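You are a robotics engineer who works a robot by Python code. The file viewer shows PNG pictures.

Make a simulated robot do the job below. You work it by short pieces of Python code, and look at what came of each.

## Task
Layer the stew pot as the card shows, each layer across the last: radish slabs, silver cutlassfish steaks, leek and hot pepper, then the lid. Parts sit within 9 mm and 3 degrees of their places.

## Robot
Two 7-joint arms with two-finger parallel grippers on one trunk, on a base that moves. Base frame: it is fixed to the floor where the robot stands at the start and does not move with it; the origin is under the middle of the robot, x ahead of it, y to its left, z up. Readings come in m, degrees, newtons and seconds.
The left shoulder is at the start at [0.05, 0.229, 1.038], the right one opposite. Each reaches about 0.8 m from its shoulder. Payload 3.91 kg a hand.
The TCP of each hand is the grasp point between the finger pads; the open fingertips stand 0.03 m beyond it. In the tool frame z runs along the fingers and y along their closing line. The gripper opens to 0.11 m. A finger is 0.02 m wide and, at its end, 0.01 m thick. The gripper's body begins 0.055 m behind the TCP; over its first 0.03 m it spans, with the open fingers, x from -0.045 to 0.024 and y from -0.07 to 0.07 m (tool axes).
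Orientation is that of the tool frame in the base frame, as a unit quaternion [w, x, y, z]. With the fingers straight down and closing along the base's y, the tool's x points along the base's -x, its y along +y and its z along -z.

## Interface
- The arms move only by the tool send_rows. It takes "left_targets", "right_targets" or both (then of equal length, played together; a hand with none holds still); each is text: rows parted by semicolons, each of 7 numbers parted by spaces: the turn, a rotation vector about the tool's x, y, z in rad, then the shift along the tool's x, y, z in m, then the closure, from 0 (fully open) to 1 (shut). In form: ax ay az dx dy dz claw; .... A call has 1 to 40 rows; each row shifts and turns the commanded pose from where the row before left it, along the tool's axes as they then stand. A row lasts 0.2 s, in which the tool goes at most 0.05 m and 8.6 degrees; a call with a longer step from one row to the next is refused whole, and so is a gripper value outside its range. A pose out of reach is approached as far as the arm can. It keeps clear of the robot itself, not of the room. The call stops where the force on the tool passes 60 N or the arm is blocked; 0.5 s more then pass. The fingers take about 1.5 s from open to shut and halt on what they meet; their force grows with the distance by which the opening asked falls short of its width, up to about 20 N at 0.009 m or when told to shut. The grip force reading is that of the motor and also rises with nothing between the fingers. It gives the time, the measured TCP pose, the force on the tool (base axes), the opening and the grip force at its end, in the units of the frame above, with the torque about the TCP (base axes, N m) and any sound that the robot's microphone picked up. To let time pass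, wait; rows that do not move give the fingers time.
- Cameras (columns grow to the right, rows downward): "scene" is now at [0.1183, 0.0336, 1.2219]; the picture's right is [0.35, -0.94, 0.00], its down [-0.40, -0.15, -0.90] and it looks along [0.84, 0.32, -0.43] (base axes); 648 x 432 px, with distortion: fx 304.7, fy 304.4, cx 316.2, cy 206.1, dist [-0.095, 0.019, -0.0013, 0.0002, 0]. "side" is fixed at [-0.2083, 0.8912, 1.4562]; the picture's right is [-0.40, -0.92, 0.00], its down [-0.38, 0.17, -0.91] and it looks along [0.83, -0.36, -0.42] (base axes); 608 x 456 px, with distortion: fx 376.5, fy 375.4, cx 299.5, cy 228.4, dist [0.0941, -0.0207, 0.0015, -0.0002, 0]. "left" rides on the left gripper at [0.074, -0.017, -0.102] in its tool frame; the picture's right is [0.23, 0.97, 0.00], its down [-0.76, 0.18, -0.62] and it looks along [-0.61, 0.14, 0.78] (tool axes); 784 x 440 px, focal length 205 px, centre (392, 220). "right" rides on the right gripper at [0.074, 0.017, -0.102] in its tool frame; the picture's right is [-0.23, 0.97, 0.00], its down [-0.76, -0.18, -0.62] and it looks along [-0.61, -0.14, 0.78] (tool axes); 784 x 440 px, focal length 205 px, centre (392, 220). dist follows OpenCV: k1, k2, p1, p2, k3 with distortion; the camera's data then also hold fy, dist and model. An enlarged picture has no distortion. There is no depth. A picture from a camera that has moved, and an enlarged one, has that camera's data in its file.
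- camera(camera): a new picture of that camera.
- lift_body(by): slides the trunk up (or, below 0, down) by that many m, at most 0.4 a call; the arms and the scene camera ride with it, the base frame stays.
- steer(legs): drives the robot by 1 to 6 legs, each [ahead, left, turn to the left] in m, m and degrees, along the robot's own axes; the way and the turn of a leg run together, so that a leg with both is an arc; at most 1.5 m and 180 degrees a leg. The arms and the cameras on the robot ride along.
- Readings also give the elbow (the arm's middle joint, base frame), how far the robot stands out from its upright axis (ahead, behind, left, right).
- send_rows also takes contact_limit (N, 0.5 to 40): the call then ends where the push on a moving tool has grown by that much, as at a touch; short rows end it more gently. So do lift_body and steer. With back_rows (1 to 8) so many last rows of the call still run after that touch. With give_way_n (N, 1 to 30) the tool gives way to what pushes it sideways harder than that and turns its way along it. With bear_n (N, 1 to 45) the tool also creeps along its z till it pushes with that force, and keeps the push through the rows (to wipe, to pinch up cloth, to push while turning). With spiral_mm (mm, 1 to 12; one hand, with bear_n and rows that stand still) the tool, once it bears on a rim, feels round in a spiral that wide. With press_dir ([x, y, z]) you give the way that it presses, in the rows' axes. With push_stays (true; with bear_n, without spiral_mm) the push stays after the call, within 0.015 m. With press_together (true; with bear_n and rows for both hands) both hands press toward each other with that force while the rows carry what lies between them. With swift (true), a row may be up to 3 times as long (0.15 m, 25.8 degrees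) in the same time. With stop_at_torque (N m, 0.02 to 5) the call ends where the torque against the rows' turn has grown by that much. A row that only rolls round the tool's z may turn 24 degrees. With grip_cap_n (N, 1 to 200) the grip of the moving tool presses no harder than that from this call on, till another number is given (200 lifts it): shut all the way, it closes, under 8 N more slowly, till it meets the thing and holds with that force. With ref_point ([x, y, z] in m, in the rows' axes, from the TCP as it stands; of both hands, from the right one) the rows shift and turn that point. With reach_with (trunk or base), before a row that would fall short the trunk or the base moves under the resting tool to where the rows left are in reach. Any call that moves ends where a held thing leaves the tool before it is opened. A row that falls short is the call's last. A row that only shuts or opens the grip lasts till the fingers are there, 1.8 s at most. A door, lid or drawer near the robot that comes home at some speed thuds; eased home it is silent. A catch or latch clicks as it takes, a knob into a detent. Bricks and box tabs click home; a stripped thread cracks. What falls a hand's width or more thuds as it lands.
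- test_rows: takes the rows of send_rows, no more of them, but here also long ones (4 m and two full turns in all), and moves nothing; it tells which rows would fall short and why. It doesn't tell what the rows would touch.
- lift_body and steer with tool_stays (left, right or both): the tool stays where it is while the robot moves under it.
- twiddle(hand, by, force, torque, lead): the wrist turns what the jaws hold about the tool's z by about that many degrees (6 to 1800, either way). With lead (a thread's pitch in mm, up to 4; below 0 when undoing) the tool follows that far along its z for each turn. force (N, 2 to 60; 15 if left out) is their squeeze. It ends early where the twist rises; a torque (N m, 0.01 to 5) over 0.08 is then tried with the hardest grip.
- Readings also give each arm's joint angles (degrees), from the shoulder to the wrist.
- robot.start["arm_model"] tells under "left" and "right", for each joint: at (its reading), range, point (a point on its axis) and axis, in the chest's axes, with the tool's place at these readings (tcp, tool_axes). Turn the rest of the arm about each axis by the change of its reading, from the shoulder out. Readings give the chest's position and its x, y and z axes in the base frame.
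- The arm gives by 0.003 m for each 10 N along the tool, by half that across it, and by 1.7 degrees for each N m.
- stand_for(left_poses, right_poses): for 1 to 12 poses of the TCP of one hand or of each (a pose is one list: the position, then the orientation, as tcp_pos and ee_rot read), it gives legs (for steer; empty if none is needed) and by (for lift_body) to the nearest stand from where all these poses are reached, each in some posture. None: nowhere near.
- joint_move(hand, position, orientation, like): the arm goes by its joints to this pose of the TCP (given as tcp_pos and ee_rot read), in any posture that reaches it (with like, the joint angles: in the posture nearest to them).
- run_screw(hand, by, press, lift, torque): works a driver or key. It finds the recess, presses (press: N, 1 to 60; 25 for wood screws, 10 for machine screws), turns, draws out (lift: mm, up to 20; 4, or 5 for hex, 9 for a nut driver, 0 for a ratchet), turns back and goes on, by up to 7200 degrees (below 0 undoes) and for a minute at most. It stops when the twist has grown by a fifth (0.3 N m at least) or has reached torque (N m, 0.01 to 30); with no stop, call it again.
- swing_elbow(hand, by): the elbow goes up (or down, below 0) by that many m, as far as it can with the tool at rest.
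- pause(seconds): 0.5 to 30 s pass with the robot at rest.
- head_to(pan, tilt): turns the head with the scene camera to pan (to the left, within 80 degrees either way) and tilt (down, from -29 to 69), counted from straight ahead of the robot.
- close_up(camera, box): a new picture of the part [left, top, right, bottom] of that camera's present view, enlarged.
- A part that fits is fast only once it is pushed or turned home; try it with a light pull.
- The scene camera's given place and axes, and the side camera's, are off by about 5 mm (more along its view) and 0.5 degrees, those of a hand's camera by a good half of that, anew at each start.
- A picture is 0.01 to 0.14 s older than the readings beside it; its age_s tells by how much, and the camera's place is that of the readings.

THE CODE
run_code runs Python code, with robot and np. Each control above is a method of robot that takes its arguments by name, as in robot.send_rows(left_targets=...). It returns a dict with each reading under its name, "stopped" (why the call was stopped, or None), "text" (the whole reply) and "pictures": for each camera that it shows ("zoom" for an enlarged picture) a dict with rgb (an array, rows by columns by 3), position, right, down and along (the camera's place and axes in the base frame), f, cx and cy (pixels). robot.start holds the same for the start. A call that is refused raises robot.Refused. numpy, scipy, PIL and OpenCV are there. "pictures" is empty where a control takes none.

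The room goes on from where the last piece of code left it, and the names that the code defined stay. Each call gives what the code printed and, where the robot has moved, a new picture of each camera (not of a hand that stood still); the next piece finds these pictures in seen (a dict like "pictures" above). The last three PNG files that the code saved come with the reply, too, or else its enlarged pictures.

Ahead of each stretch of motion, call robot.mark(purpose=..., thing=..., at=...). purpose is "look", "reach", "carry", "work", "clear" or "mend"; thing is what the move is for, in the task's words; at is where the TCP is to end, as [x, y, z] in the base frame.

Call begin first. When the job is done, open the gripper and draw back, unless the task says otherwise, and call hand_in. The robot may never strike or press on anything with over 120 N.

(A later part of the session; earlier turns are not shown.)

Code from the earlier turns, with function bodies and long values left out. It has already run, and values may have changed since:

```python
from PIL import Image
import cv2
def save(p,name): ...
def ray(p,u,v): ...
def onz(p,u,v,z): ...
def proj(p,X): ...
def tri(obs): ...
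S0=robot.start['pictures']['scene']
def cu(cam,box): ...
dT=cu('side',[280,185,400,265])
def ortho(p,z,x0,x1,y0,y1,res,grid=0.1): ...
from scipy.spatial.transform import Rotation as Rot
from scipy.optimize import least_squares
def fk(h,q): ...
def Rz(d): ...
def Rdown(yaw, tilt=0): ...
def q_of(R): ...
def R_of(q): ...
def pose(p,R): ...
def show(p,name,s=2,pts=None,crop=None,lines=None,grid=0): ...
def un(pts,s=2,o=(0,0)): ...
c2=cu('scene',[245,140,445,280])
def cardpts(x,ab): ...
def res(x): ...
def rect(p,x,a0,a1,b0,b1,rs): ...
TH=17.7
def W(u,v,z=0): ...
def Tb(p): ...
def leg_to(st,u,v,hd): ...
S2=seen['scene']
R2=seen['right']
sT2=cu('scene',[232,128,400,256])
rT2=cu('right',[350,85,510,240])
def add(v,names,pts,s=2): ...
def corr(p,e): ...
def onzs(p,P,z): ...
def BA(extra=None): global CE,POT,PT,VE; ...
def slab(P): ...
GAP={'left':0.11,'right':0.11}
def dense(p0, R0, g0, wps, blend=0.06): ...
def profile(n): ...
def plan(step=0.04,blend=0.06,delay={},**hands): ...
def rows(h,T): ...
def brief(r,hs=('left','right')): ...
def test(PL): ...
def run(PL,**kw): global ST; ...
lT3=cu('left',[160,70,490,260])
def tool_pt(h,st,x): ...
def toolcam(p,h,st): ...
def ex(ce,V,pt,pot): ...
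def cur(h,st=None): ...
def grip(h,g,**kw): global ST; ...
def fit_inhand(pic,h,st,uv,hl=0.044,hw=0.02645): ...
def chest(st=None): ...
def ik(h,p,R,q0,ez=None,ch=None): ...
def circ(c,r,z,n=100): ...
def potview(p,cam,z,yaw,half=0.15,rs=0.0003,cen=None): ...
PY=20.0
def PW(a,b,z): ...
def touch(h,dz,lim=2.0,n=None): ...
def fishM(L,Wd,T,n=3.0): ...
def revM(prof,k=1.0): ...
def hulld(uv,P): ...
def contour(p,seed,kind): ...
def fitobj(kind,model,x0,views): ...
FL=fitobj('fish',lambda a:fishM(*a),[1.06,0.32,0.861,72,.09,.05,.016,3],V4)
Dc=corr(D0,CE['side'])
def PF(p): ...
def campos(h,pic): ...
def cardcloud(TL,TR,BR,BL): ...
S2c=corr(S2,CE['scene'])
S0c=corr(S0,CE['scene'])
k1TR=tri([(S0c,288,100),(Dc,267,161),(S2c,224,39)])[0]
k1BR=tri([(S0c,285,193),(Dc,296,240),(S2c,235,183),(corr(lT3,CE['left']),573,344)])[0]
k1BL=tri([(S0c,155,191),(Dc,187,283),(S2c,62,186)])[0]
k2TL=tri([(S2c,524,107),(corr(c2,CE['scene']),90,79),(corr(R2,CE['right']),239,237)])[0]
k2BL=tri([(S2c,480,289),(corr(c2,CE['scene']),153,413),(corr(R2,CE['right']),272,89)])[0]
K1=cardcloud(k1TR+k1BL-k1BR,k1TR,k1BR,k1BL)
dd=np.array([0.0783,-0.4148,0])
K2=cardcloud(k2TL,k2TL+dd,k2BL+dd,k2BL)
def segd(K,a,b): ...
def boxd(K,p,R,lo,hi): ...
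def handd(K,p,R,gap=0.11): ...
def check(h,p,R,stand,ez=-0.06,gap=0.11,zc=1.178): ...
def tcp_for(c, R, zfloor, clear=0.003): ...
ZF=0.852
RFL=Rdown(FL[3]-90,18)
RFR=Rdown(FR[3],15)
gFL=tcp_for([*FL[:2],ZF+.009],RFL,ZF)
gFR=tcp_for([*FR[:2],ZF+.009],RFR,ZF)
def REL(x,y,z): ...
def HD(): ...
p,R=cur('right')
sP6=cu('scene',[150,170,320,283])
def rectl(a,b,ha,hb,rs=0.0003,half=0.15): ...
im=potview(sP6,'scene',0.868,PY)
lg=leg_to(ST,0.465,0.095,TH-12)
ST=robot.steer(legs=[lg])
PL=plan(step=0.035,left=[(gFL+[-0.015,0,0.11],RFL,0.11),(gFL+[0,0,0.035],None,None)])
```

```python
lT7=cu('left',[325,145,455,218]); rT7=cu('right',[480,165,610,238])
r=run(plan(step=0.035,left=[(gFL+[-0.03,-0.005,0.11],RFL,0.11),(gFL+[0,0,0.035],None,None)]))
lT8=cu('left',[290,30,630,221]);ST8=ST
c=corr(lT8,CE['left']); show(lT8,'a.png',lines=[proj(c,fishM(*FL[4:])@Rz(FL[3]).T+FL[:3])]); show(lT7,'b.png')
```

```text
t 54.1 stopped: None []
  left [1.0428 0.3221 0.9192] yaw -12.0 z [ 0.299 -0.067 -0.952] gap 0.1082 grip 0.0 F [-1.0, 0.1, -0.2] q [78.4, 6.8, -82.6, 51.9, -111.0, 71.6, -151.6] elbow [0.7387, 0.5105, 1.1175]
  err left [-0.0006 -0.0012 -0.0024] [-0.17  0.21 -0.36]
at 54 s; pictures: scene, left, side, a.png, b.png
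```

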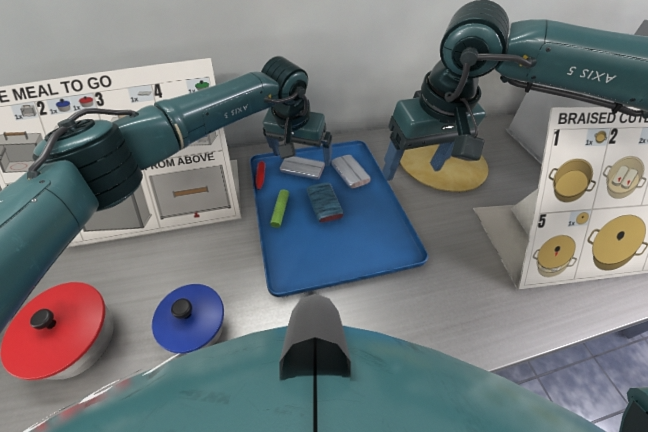

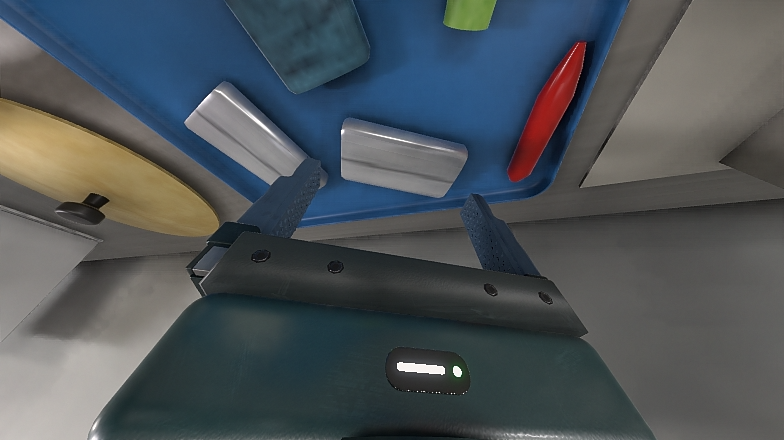

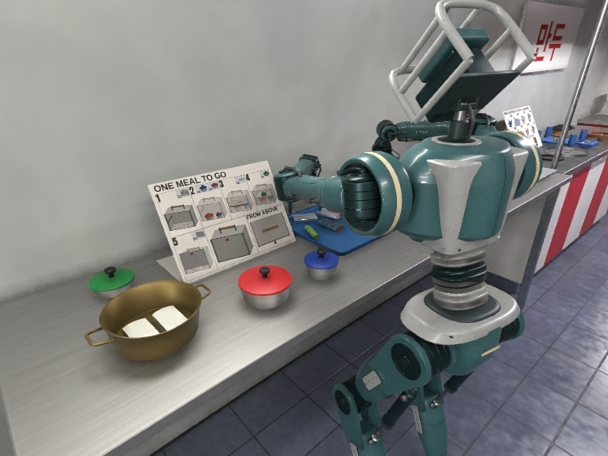

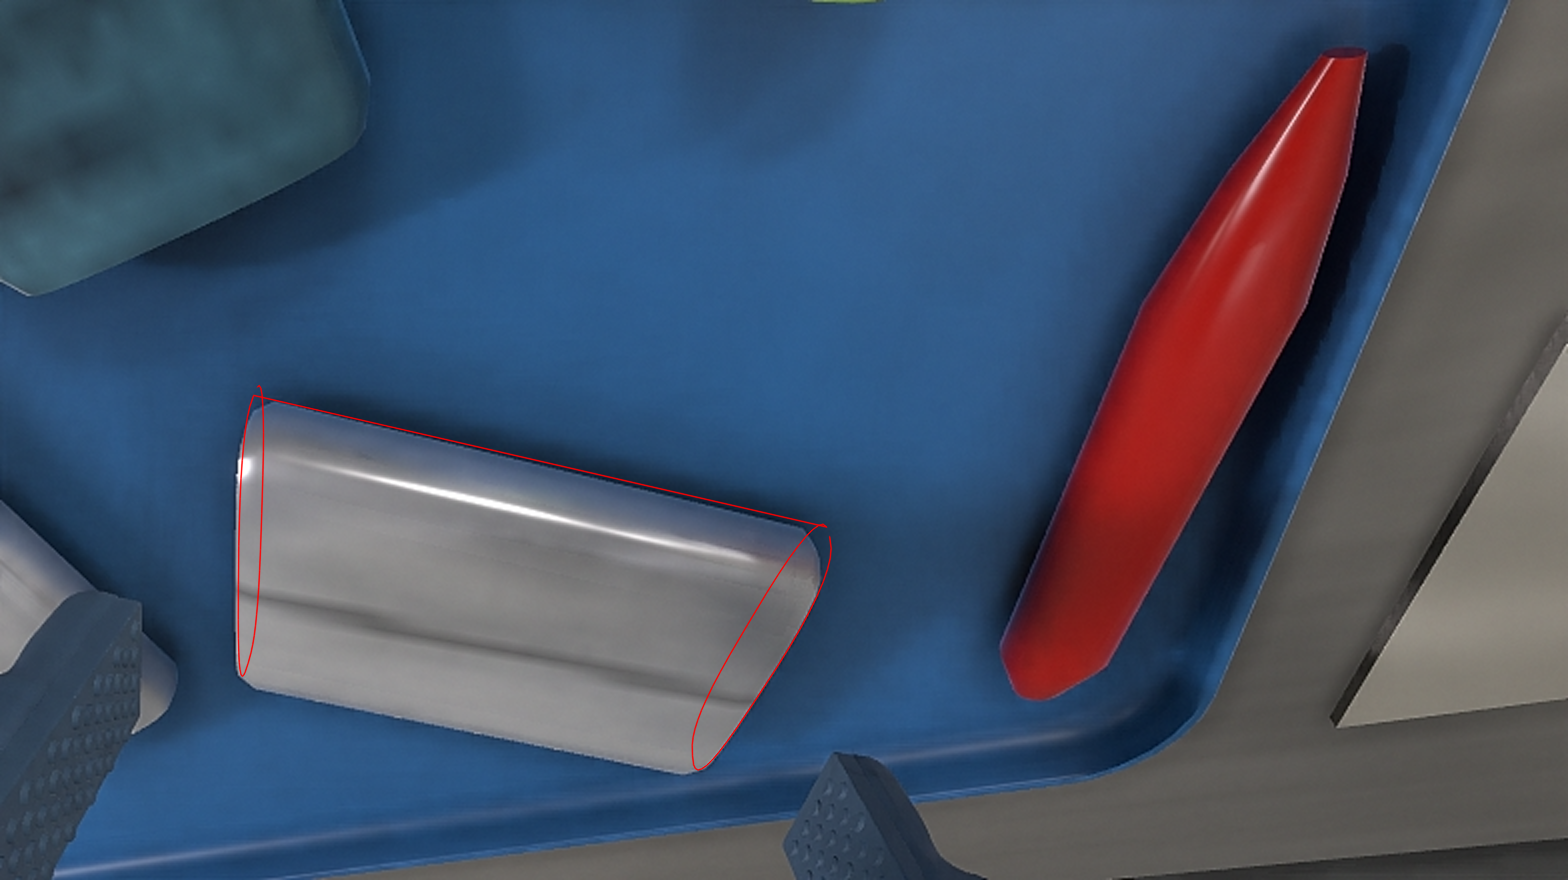

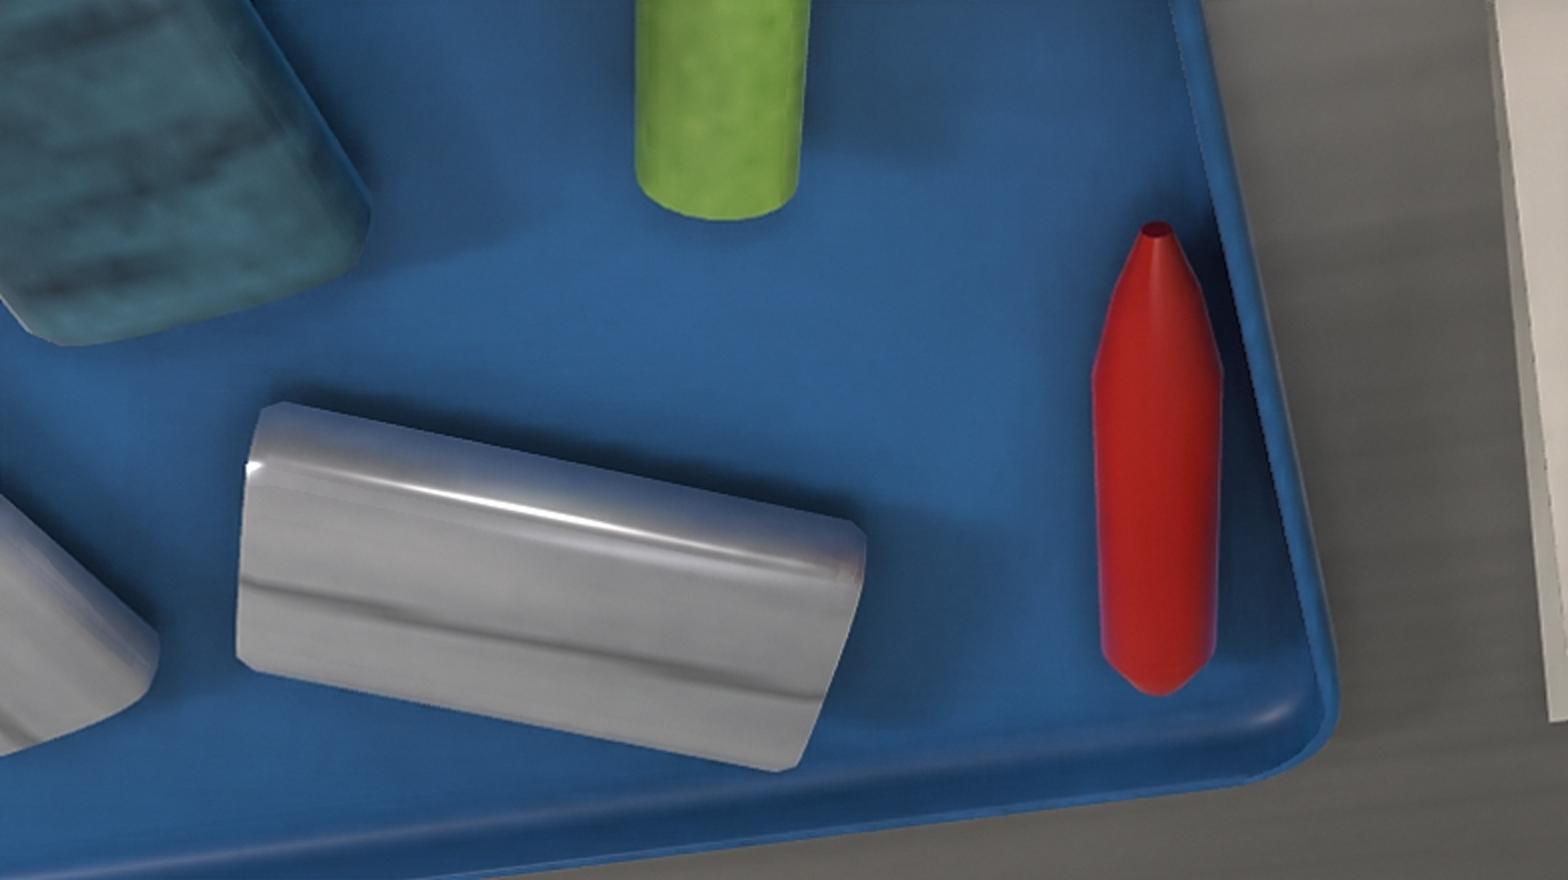

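```python
sT8=cu('scene',[225,150,333,232])
FL2=fitobj('fish',lambda a:fishM(*a[:3],np.clip(a[3],1.5,8)),FL,[(sT2,'scene'),(rT2,'right'),(dT,'side'),(lT7,'left'),(lT8,'left')])
gFL=tcp_for([*FL2[:2],ZF+.009],RFL,ZF,0.0035)
r=run(plan(step=0.014,left=[(gFL,RFL,0.108)]))
if r['stopped'] is None and abs(r['left_contact_force'][2])<3:
    r=grip('left',0,grip_cap_n=14)
```

```text
fish [ 1.0543  0.3213  0.8607 78.2531  0.0922  0.0565  0.0185  2.4936] rms 1.7 table [ 1.102  -0.0144  0.8607]
t 55.3 stopped: None []
  left [1.0466 0.3225 0.8897] yaw -11.4 z [ 0.306 -0.055 -0.95 ] gap 0.1082 grip 0.1 F [0.1, 0.7, 0.0] q [76.1, 4.8, -84.0, 47.7, -112.2, 68.2, -152.3] elbow [0.7381, 0.4974, 1.104]
  err left [ 0.0007 -0.0005  0.0026] [ 0.4  -0.21  0.19]
t 56.6 stopped: None []
  left [1.0463 0.3221 0.8897] yaw -11.4 z [ 0.306 -0.055 -0.95 ] gap 0.088 grip 11.7 F [-1.0, 0.2, 0.1] q [76.1, 4.8, -83.9, 47.8, -112.3, 68.2, -152.3] elbow [0.7381, 0.4974, 1.104]
at 57 s; pictures: scene, left, side, 092_zoom.png
```

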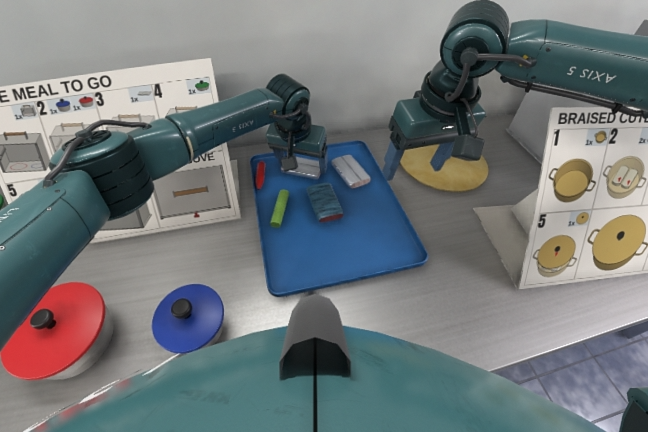

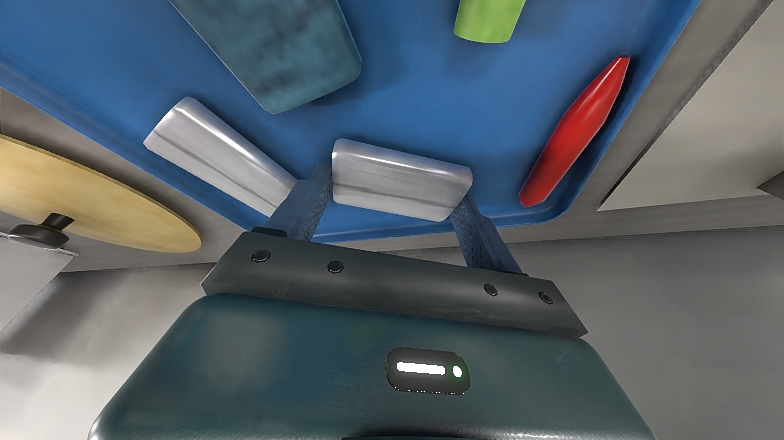

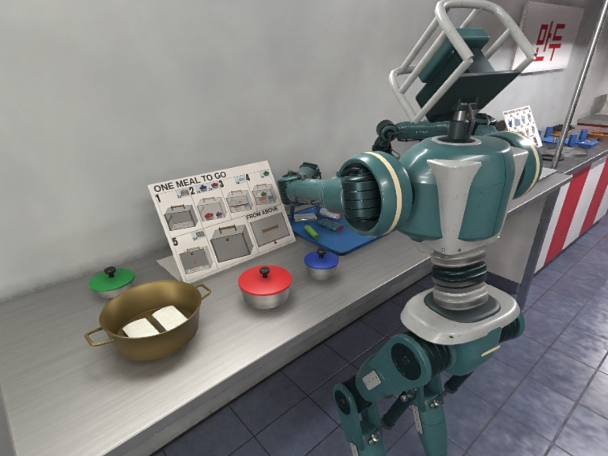

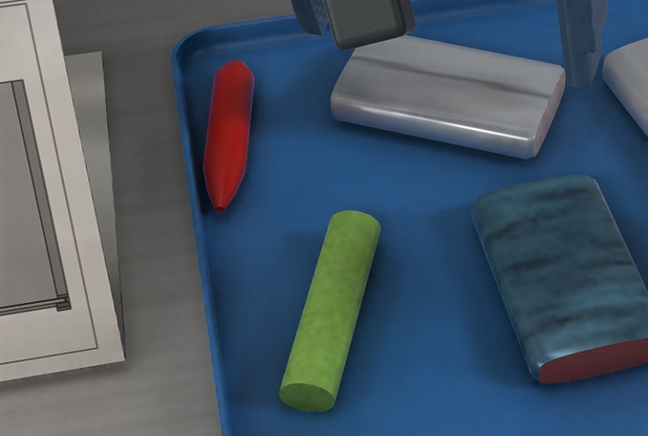

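```python
lG=cu('left',[290,110,510,234]); STlG=ST; lT9=cu('left',[440,30,740,230])
p,R=cur('left')
gFR=tcp_for([FR[0]+0.0015,FR[1],ZF+.009],RFR,ZF,0.003)
PL=plan(step=0.033,blend=0.05,delay={'right':3},left=[(p+[-0.005,0,0.06],None,None),(REL(0.47,0.07,1.02),Rdown(-3,18),None),(REL(0.43,0.21,1.03),Rdown(HD()+2,18),None)],right=[(gFR+[-0.02,-0.012,0.11],RFR,0.076),(gFR+[0,0,0.035],None,None)])
print([round(float(np.linalg.norm((a[0]-b[0])[:2])),3) for a,b in zip(PL['left'],PL['right'])]);print([round(float(handd(K1,a,b)),3) for a,b,g in PL['left']])
t_=robot.test_rows(**{h+'_targets':rows(h,T) for h,T in PL.items()})['text'];print(t_)
if 'every row' in t_ and min(handd(K1,a,b) for a,b,g in PL['left'])>0.02:
    robot.mark(purpose='reach',thing='silver cutlassfish steak',at=[float(a) for a in gFR])
    r=run(PL)
    rT10=cu('right',[280,30,680,255]); c=corr(rT10,CE['right']); show(rT10,'a.png',lines=[proj(c,fishM(*FR[4:])@Rz(FR[3]).T+FR[:3]+[.0015,0,0])])
```

```text
[0.253, 0.252, 0.248, 0.236, 0.216, 0.195, 0.187, 0.191, 0.21, 0.238, 0.269, 0.3, 0.331, 0.349, 0.355]
[0.051, 0.054, 0.054, 0.051, 0.05, 0.043, 0.04, 0.047, 0.061, 0.074, 0.081, 0.085, 0.09, 0.092, 0.093]
every row is in reach
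t 58.1 stopped: stopped in row 5 (left hand): the held thing left the tool; the commanded pose is now the measured one []
  left [1.003  0.3273 0.965 ] yaw -9.6 z [ 0.311 -0.046 -0.949] gap 0.0679 grip 0.1 F [0.3, -0.3, -0.6] q [81.9, 14.8, -82.8, 70.5, -111.2, 78.4, -139.3] elbow [0.7338, 0.5492, 1.1352]
  right [0.9054 0.1244 1.0271] yaw 21.5 z [ 0.173  0.069 -0.982] gap 0.0758 grip 0.1 F [0.1, 0.2, 0.1] q [99.4, 41.4, -95.2, 104.7, -90.9, 81.9, -132.2] elbow [0.7427, -0.1588, 1.2175]
  err left [ 0.1844 -0.1536 -0.065 ] [  0.38  -0.33 -17.08]
  err right [-0.1397 -0.0827  0.1055] [-1.81  3.84 -8.94]
at 58 s; pictures: scene, right, left, side, a.png
```

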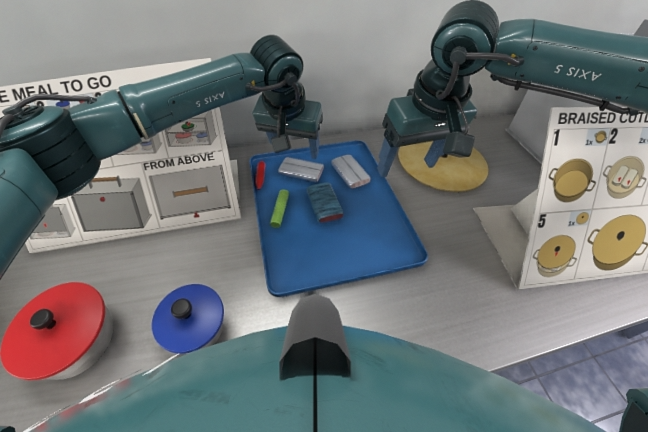

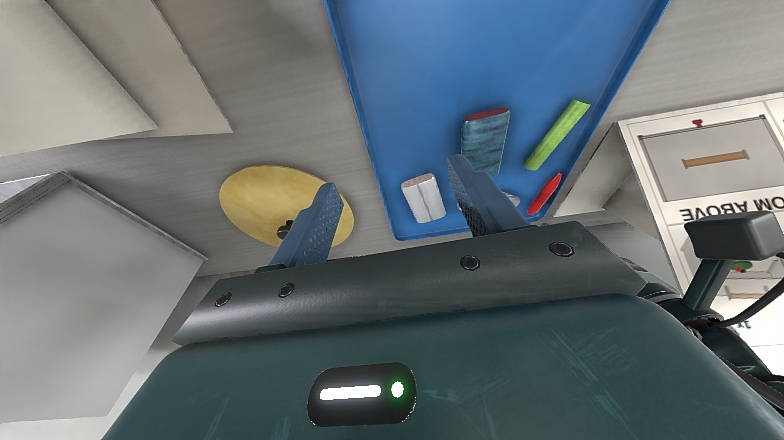

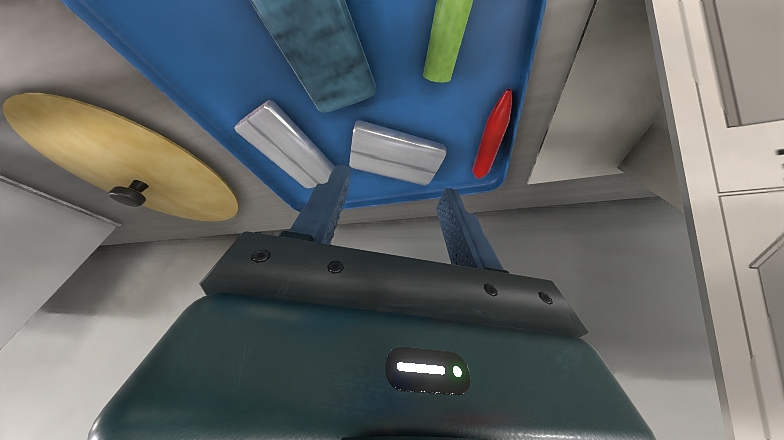

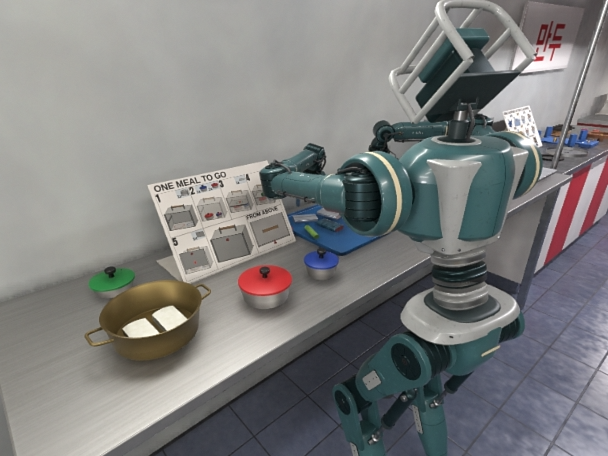

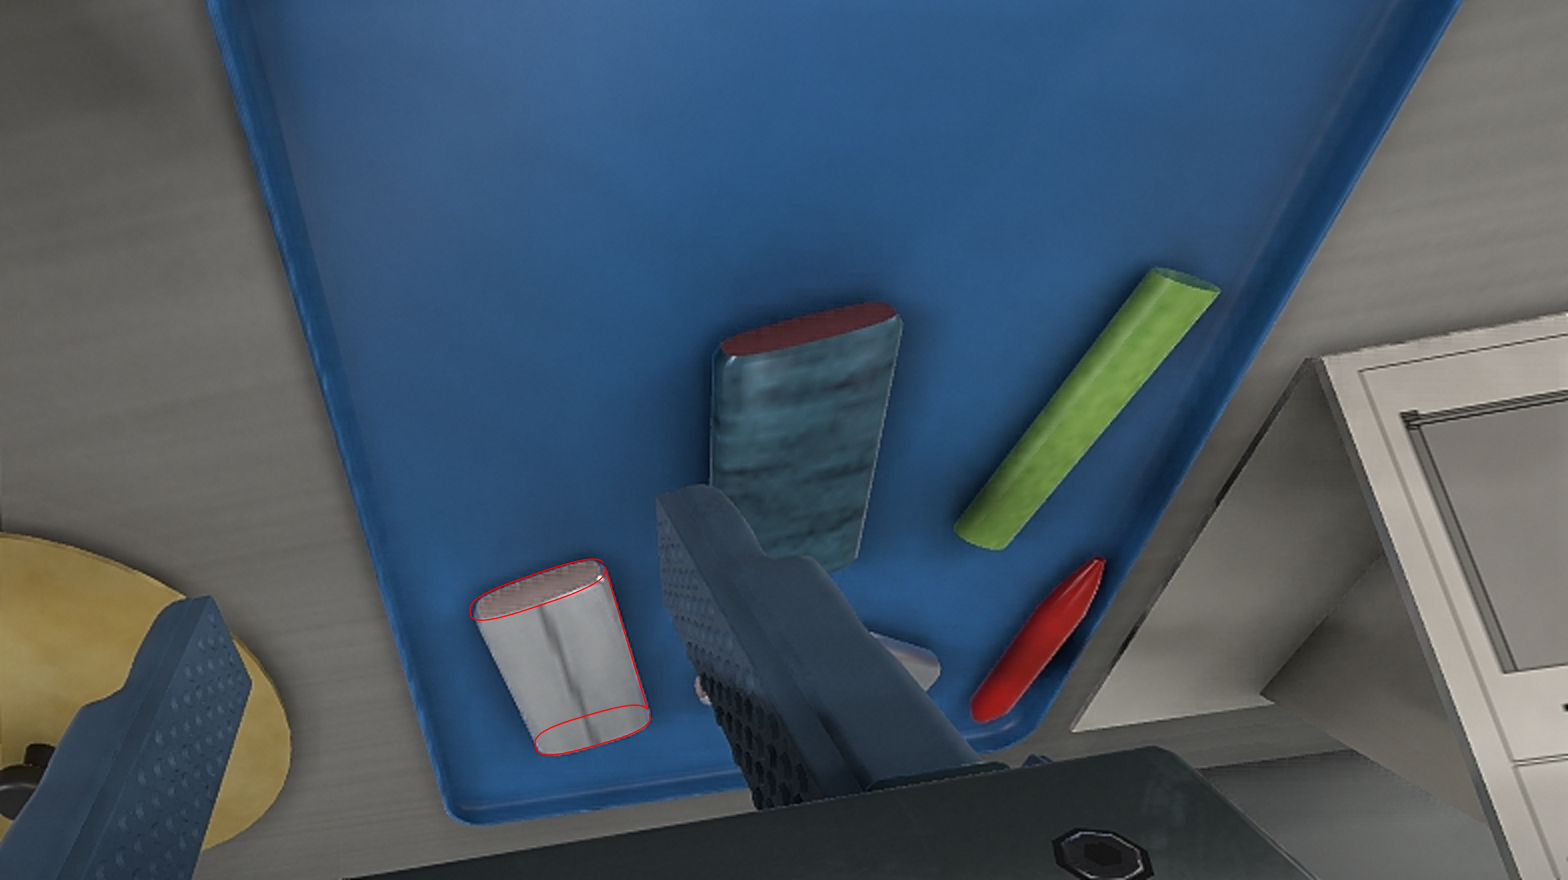

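```python
GAP['left']=ST['left_finger_gap'];GAP['right']=0.076
lT11=cu('left',[320,100,480,200]); sT11=cu('scene',[265,135,375,210])
c=corr(lG,CE['left']); g=0.044
show(lG,'a.png',pts=proj(c,tool_pt('left',STlG,[(.01,g,.03),(-.01,g,.03),(.01,-g,.03),(-.01,-g,.03)])))
show(lT11,'b.png');show(sT11,'c.png')
print(campos('left',lG))
FL3=fitobj('fish',lambda a:fishM(*FL[4:]),FL[:4],[(sT11,'scene'),(lT11,'left')])
```

```text
[1.0464 0.3262 0.8894]
fish [ 1.045   0.3225  0.8626 76.6168] rms 34.58 table [ 1.0936 -0.0105  0.8626]
at 60 s; pictures: a.png, b.png, c.png
```

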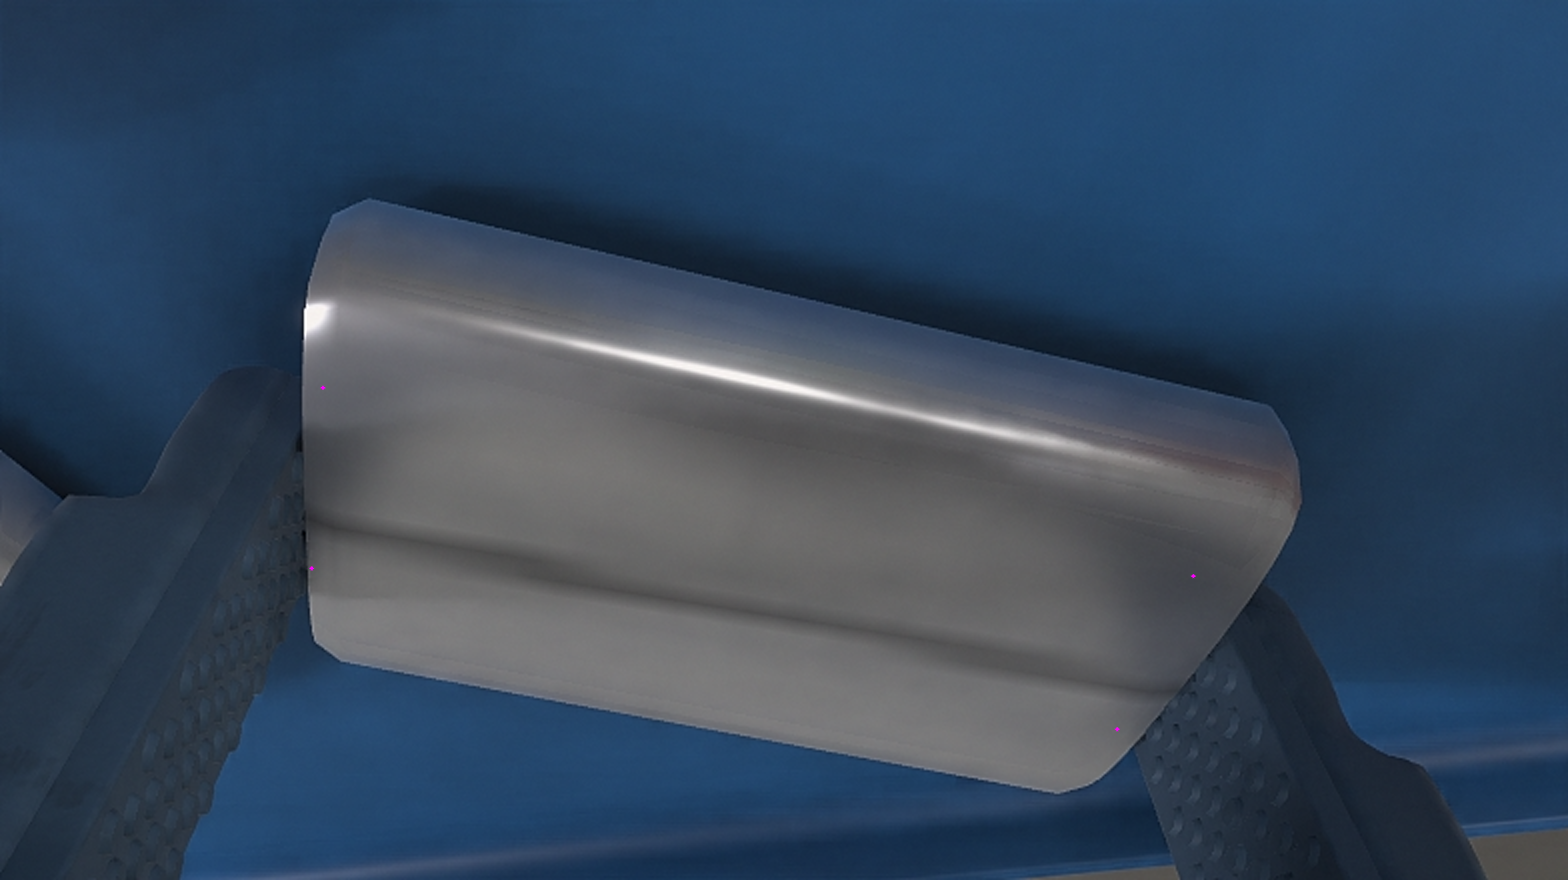

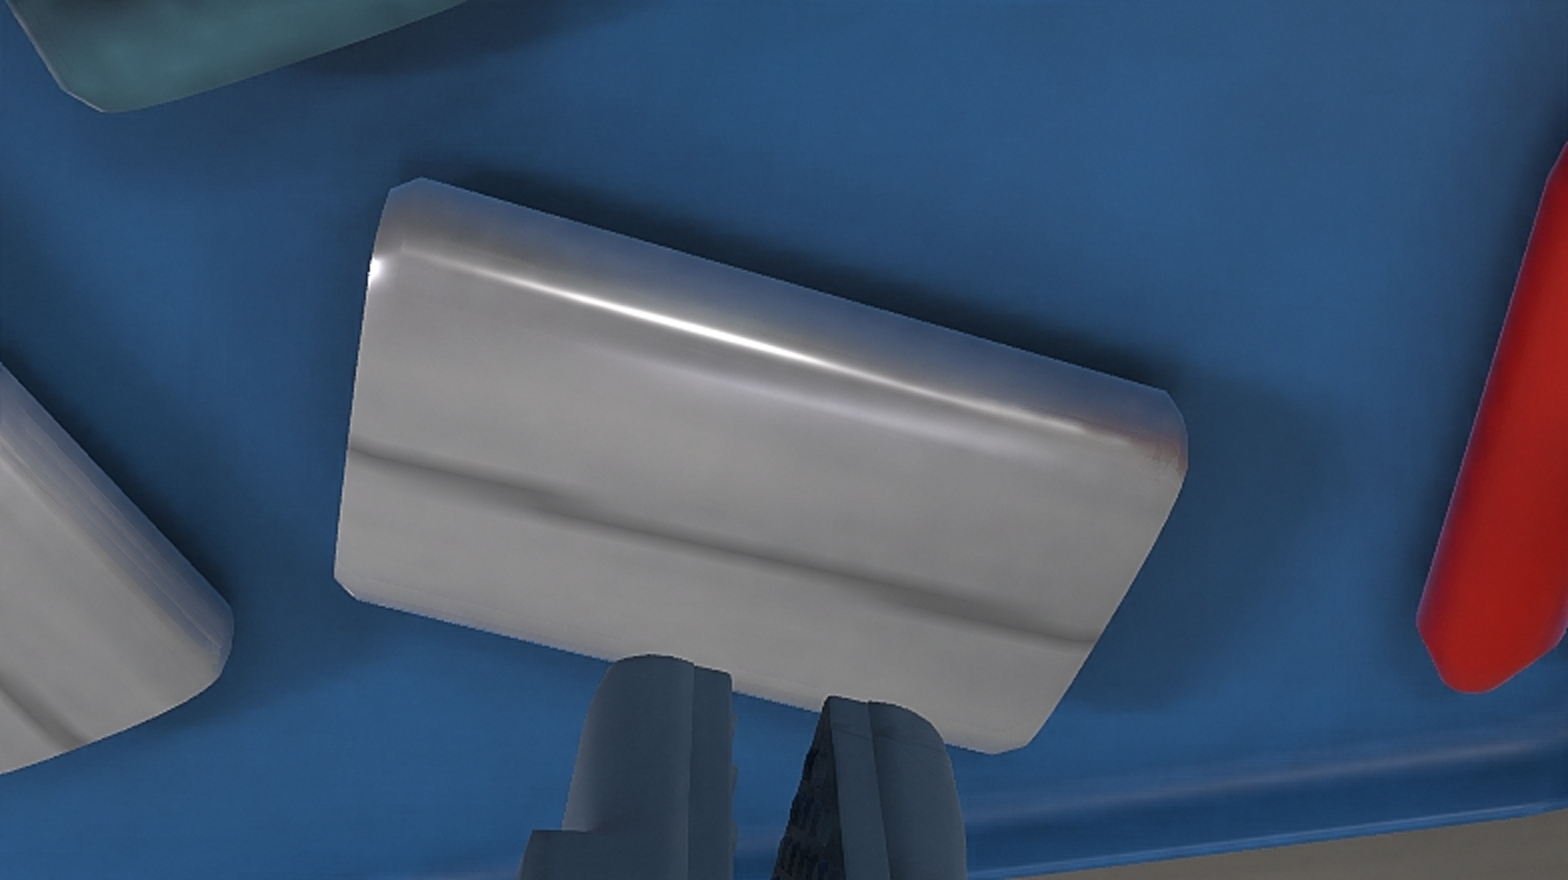

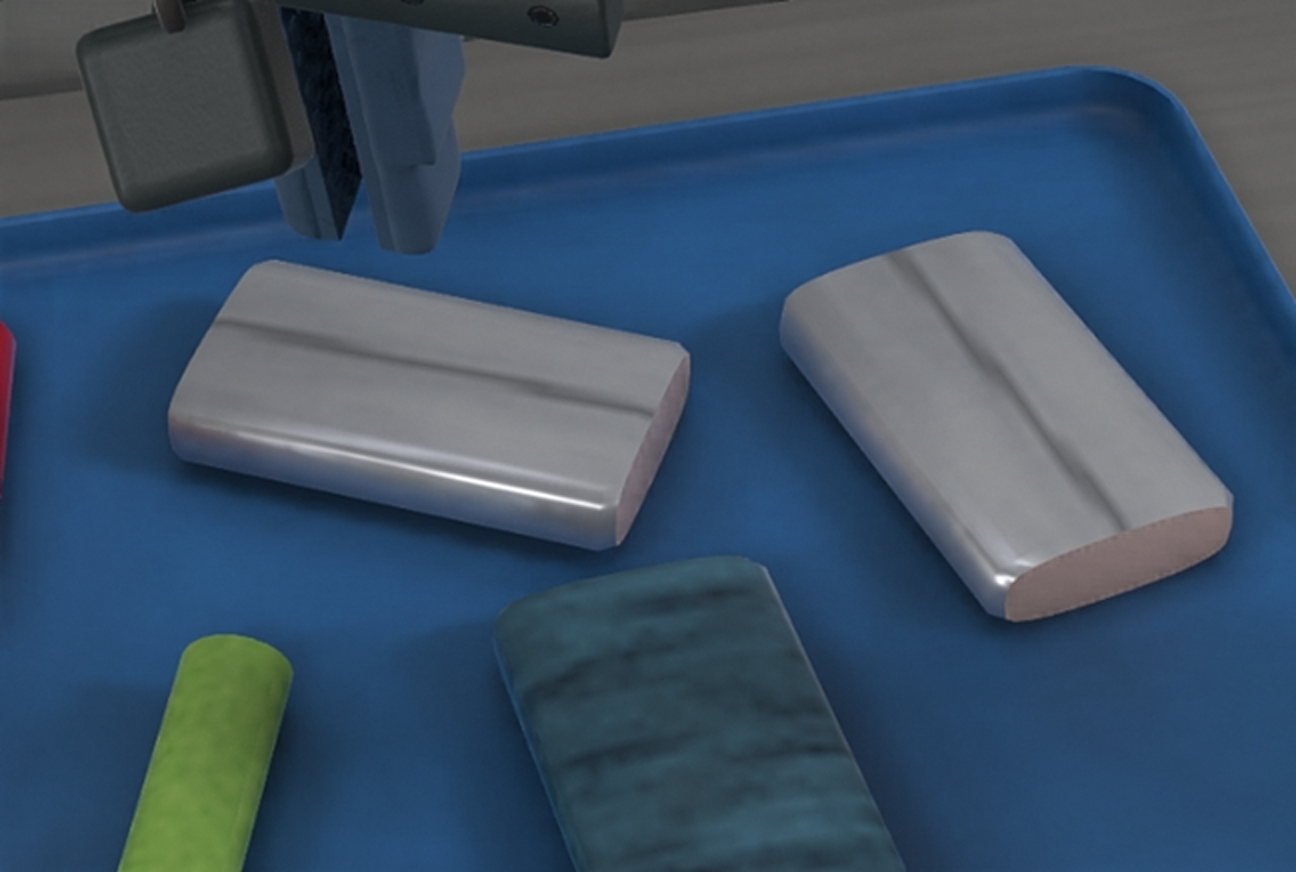

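```python
def fitflat(kind,M,x0,views,z):
    D=[]
    for p,cam in views:
        c=corr(p,CE[cam]); P=contour(p,proj(c,np.r_[x0[:2],z])[0],kind)
        d=hulld(proj(c,M@Rz(x0[2]).T+np.r_[x0[:2],z]),P); D.append((c,P[abs(d)<14]))
    s=least_squares(lambda x:np.concatenate([hulld(proj(c,M@Rz(x[2]).T+np.r_[x[:2],z]),P)+0.4 for c,P in D]),x0,x_scale=[.001,.001,1],loss='soft_l1',f_scale=2)
    print(kind,s.x,'rms',s.fun.std().round(2)); return s.x
FM=np.r_[fishM(0.085,0.0545,0.0185,3),fishM(0.090,0.050,0.015,3)]
a=fitflat('fish',FM,[1.045,0.3225,76.6],[(sT11,'scene')],0.861);b=fitflat('fish',FM,[1.045,0.3225,76.6],[(lT11,'left')],0.861)
FL3=(a+b)/2
# keep a filtered estimate of the commanded pose
CMD={}
def meas(h,st=None):
    st=st or ST; return np.array(st[h+'_tcp_pos'],float),R_of(st[h+'_ee_rot'])
def reset(h): CMD[h]=(*meas(h),1)
def cur(h,st=None): return meas(h,st) if st is not None else CMD[h][:2]
def fuse(h,p,R,n):
    pm,Rm=meas(h); k=max(0.25,1/(n+1)); CMD[h]=(p+k*(pm-p),Rot.from_rotvec(k*Rot.from_matrix(Rm@R.T).as_rotvec()).as_matrix()@R,n+1)
def run(PL,**kw):
    global ST
    r=robot.send_rows(**{h+'_targets':rows(h,T) for h,T in PL.items()},**kw); ST=r
    brief(r,list(PL))
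    for h,T in PL.items():
        GAP[h]=T[-1][2]; p,R=meas(h); print('  err',h,p-T[-1][0],np.degrees(Rot.from_matrix(R@T[-1][1].T).as_rotvec()).round(2))
        if r['stopped'] or np.linalg.norm(p-T[-1][0])>0.008: reset(h)
        else: fuse(h,T[-1][0],T[-1][1],CMD[h][2])
    return r
reset('left');reset('right');GAP['left']=0.11
RFL=Rdown(FL3[2]-90,12); gFL=tcp_for([*FL3[:2],ZF+.009],RFL,ZF,0.002);print(gFL)
PL=plan(step=0.012,blend=0.03,left=[(gFL+[-0.003,0,0.05],RFL,0.11),(gFL+[0,0,0.03],None,None)]);test(PL)
test(plan(step=0.012,blend=0.03,left=[(gFL+[-0.003,0,0.05],RFL,0.11),(gFL,None,None)]))
robot.mark(purpose='mend',thing='silver cutlassfish steak',at=[float(a) for a in gFL])
r=run(PL)
if r['stopped'] is None and r['left_finger_gap']>0.105:
    r=run(plan(step=0.012,left=[(gFL,None,None)]))
    if r['stopped'] is None and abs(r['left_contact_force'][2])<3:
        r=grip('left',0,grip_cap_n=200); lG=cu('left',[290,110,510,234]); STlG=ST
        robot.mark(purpose='carry',thing='silver cutlassfish steak',at=[float(a) for a in PW(0.025,0,0.901)])
        r=run(plan(step=0.012,left=[(cur('left')[0]+[0,0,0.025],None,None)]))
        lG2=cu('left',[290,110,510,234]); Image.fromarray(np.vstack([lG['rgb'],lG2['rgb']])).save('a.png')
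```

```text
fish [ 1.0443  0.3226 77.2276] rms 2.09
fish [ 1.0456  0.3222 77.3448] rms 3.68
[1.0399 0.3236 0.8854]
8 rows; every row is in reach
11 rows; every row is in reach
t 61.7 stopped: None []
  left [1.0396 0.3242 0.9147] yaw -12.6 z [ 0.203 -0.046 -0.978] gap 0.1097 grip 0.2 F [-0.4, -0.5, -0.2] q [79.5, 2.6, -83.1, 43.0, -106.4, 75.6, -157.5] elbow [0.7463, 0.4847, 1.1234]
  err left [-0.0003  0.0006 -0.0007] [-0.06 -0.01  0.12]
t 62.9 stopped: None []
  left [1.041  0.324  0.8851] yaw -12.6 z [ 0.203 -0.046 -0.978] gap 0.1097 grip 0.1 F [0.8, 0.1, 2.5] q [76.9, 1.1, -84.0, 39.6, -107.0, 72.3, -159.0] elbow [0.7416, 0.4772, 1.1091]
  err left [ 0.0011  0.0004 -0.0003] [-0.03 -0.01  0.06]
t 64.2 stopped: None []
  left [1.0408 0.3235 0.8852] yaw -12.7 z [ 0.205 -0.049 -0.978] gap 0.0864 grip 18.6 F [0.6, -0.4, 3.5] q [76.9, 1.3, -84.1, 40.0, -107.0, 72.2, -158.9] elbow [0.7416, 0.4772, 1.1091]
t 65.4 stopped: None []
  left [1.0408 0.3244 0.9111] yaw -12.6 z [ 0.205 -0.047 -0.978] gap 0.0862 grip 18.2 F [0.2, 0.7, -0.2] q [79.2, 2.7, -83.5, 43.1, -106.2, 74.9, -157.6] elbow [0.7452, 0.4875, 1.1226]
  err left [0.0005 0.0007 0.0008] [-0.03 -0.12  0.04]
at 65 s; pictures: scene, left, side, a.png
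```

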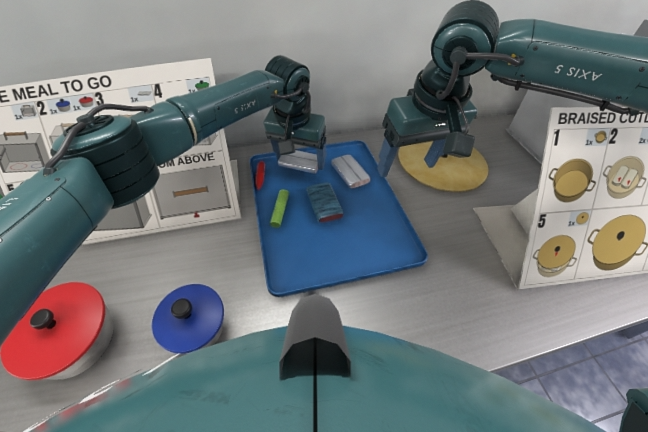

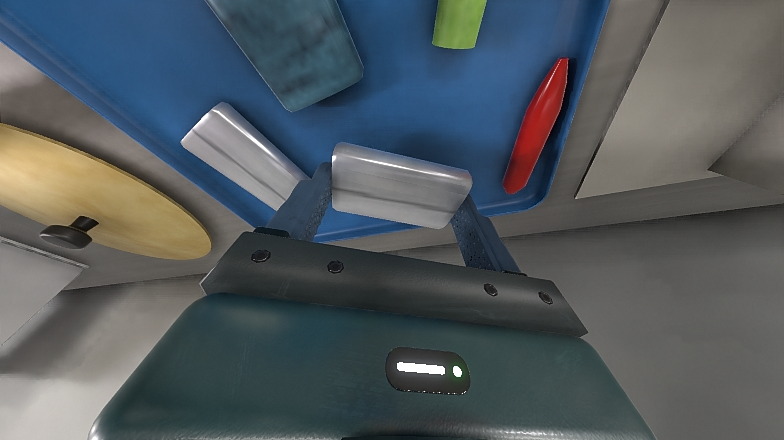

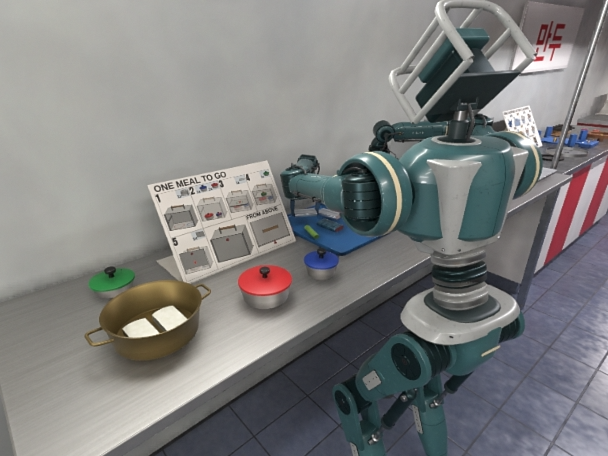

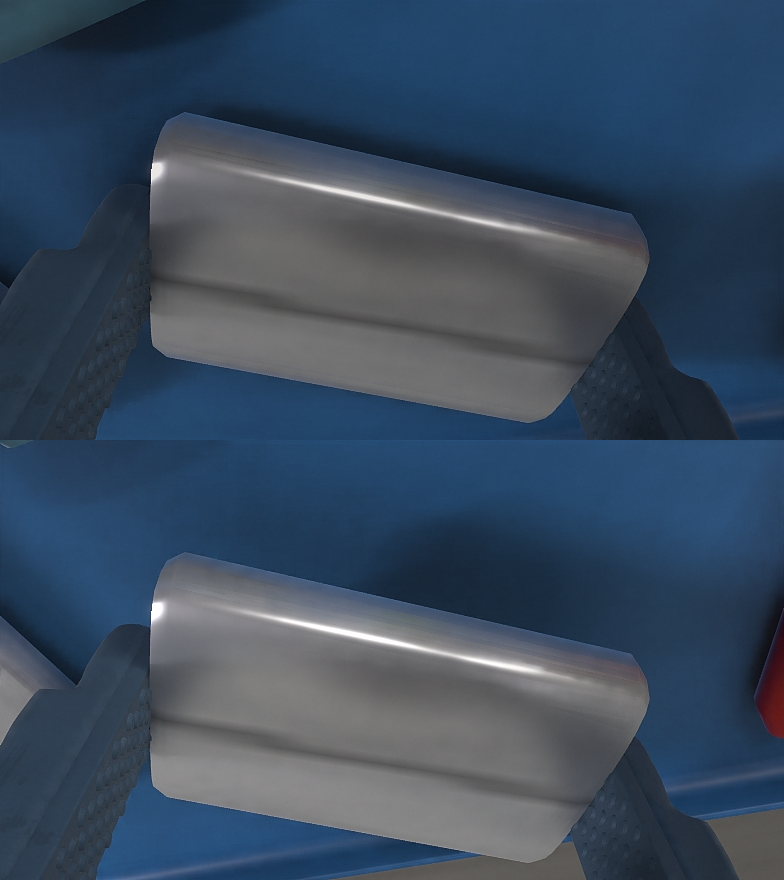

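```python
ZF=0.8533
p,R=cur('left')
RFR=Rdown(FR[3],12); gFR=tcp_for([FR[0]+0.001,FR[1],0.8615],RFR,ZF,0.0015);print(gFR)
PL=plan(step=0.03,blend=0.05,delay={'right':3},left=[(p+[-0.012,0,0.04],None,None),(REL(0.47,0.07,1.02),Rdown(-3,12),None),(REL(0.43,0.21,1.03),Rdown(HD()+2,12),None)],right=[(gFR+[-0.02,-0.012,0.10],RFR,0.076),(gFR+[0,0,0.035],None,None)])
print([round(float(np.linalg.norm((a[0]-b[0])[:2])),3) for a,b in zip(PL['left'],PL['right'])]);print([round(float(handd(K1,a,b)),3) for a,b,g in PL['left']])
t_=robot.test_rows(**{h+'_targets':rows(h,T) for h,T in PL.items()})['text'];print(t_)
if 'every row' in t_ and min(handd(K1,a,b) for a,b,g in PL['left'])>0.02:
    robot.mark(purpose='reach',thing='silver cutlassfish steak',at=[float(a) for a in gFR])
    r=run(PL)
    rT10=cu('right',[280,30,680,255]); c=corr(rT10,CE['right'])
    fp=[proj(c,gFR+np.array([(x,s*y,.03) for x,y in[(.01,.038),(.01,.048),(-.01,.048),(-.01,.038),(.01,.038)]])@RFR.T) for s in(1,-1)]
    show(rT10,'a.png',lines=[proj(c,fishM(*FR[4:])@Rz(FR[3]).T+FR[:3]+[.001,0,0.001])]+fp)
```

```text
[1.046  0.208  0.8862]
[0.24, 0.237, 0.231, 0.219, 0.204, 0.191, 0.188, 0.198, 0.219, 0.246, 0.275, 0.304, 0.332, 0.349, 0.355]
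[0.055, 0.055, 0.052, 0.049, 0.045, 0.038, 0.042, 0.054, 0.068, 0.079, 0.083, 0.087, 0.092, 0.094, 0.095]
every row is in reach
t 68.8 stopped: None []
  left [0.8192 0.48   1.031 ] yaw 7.5 z [ 0.201  0.029 -0.979] gap 0.0862 grip 17.9 F [0.0, 0.2, -1.0] q [84.0, 53.6, -75.1, 118.7, -99.0, 95.7, -115.0] elbow [0.6097, 0.7174, 1.1592]
  right [1.0461 0.2084 0.9212] yaw 30.3 z [ 0.178  0.104 -0.979] gap 0.0758 grip 0.2 F [0.0, 0.9, 0.2] q [85.4, 12.8, -96.0, 53.4, -92.9, 70.4, -162.9] elbow [0.7943, -0.0123, 1.1477]
  err left [ 0.0009 -0.0002  0.001 ] [0.12 0.28 0.01]
  err right [ 0.0001  0.0004 -0.    ] [-0.06  0.09 -0.18]
at 69 s; pictures: scene, right, left, side, a.png
```

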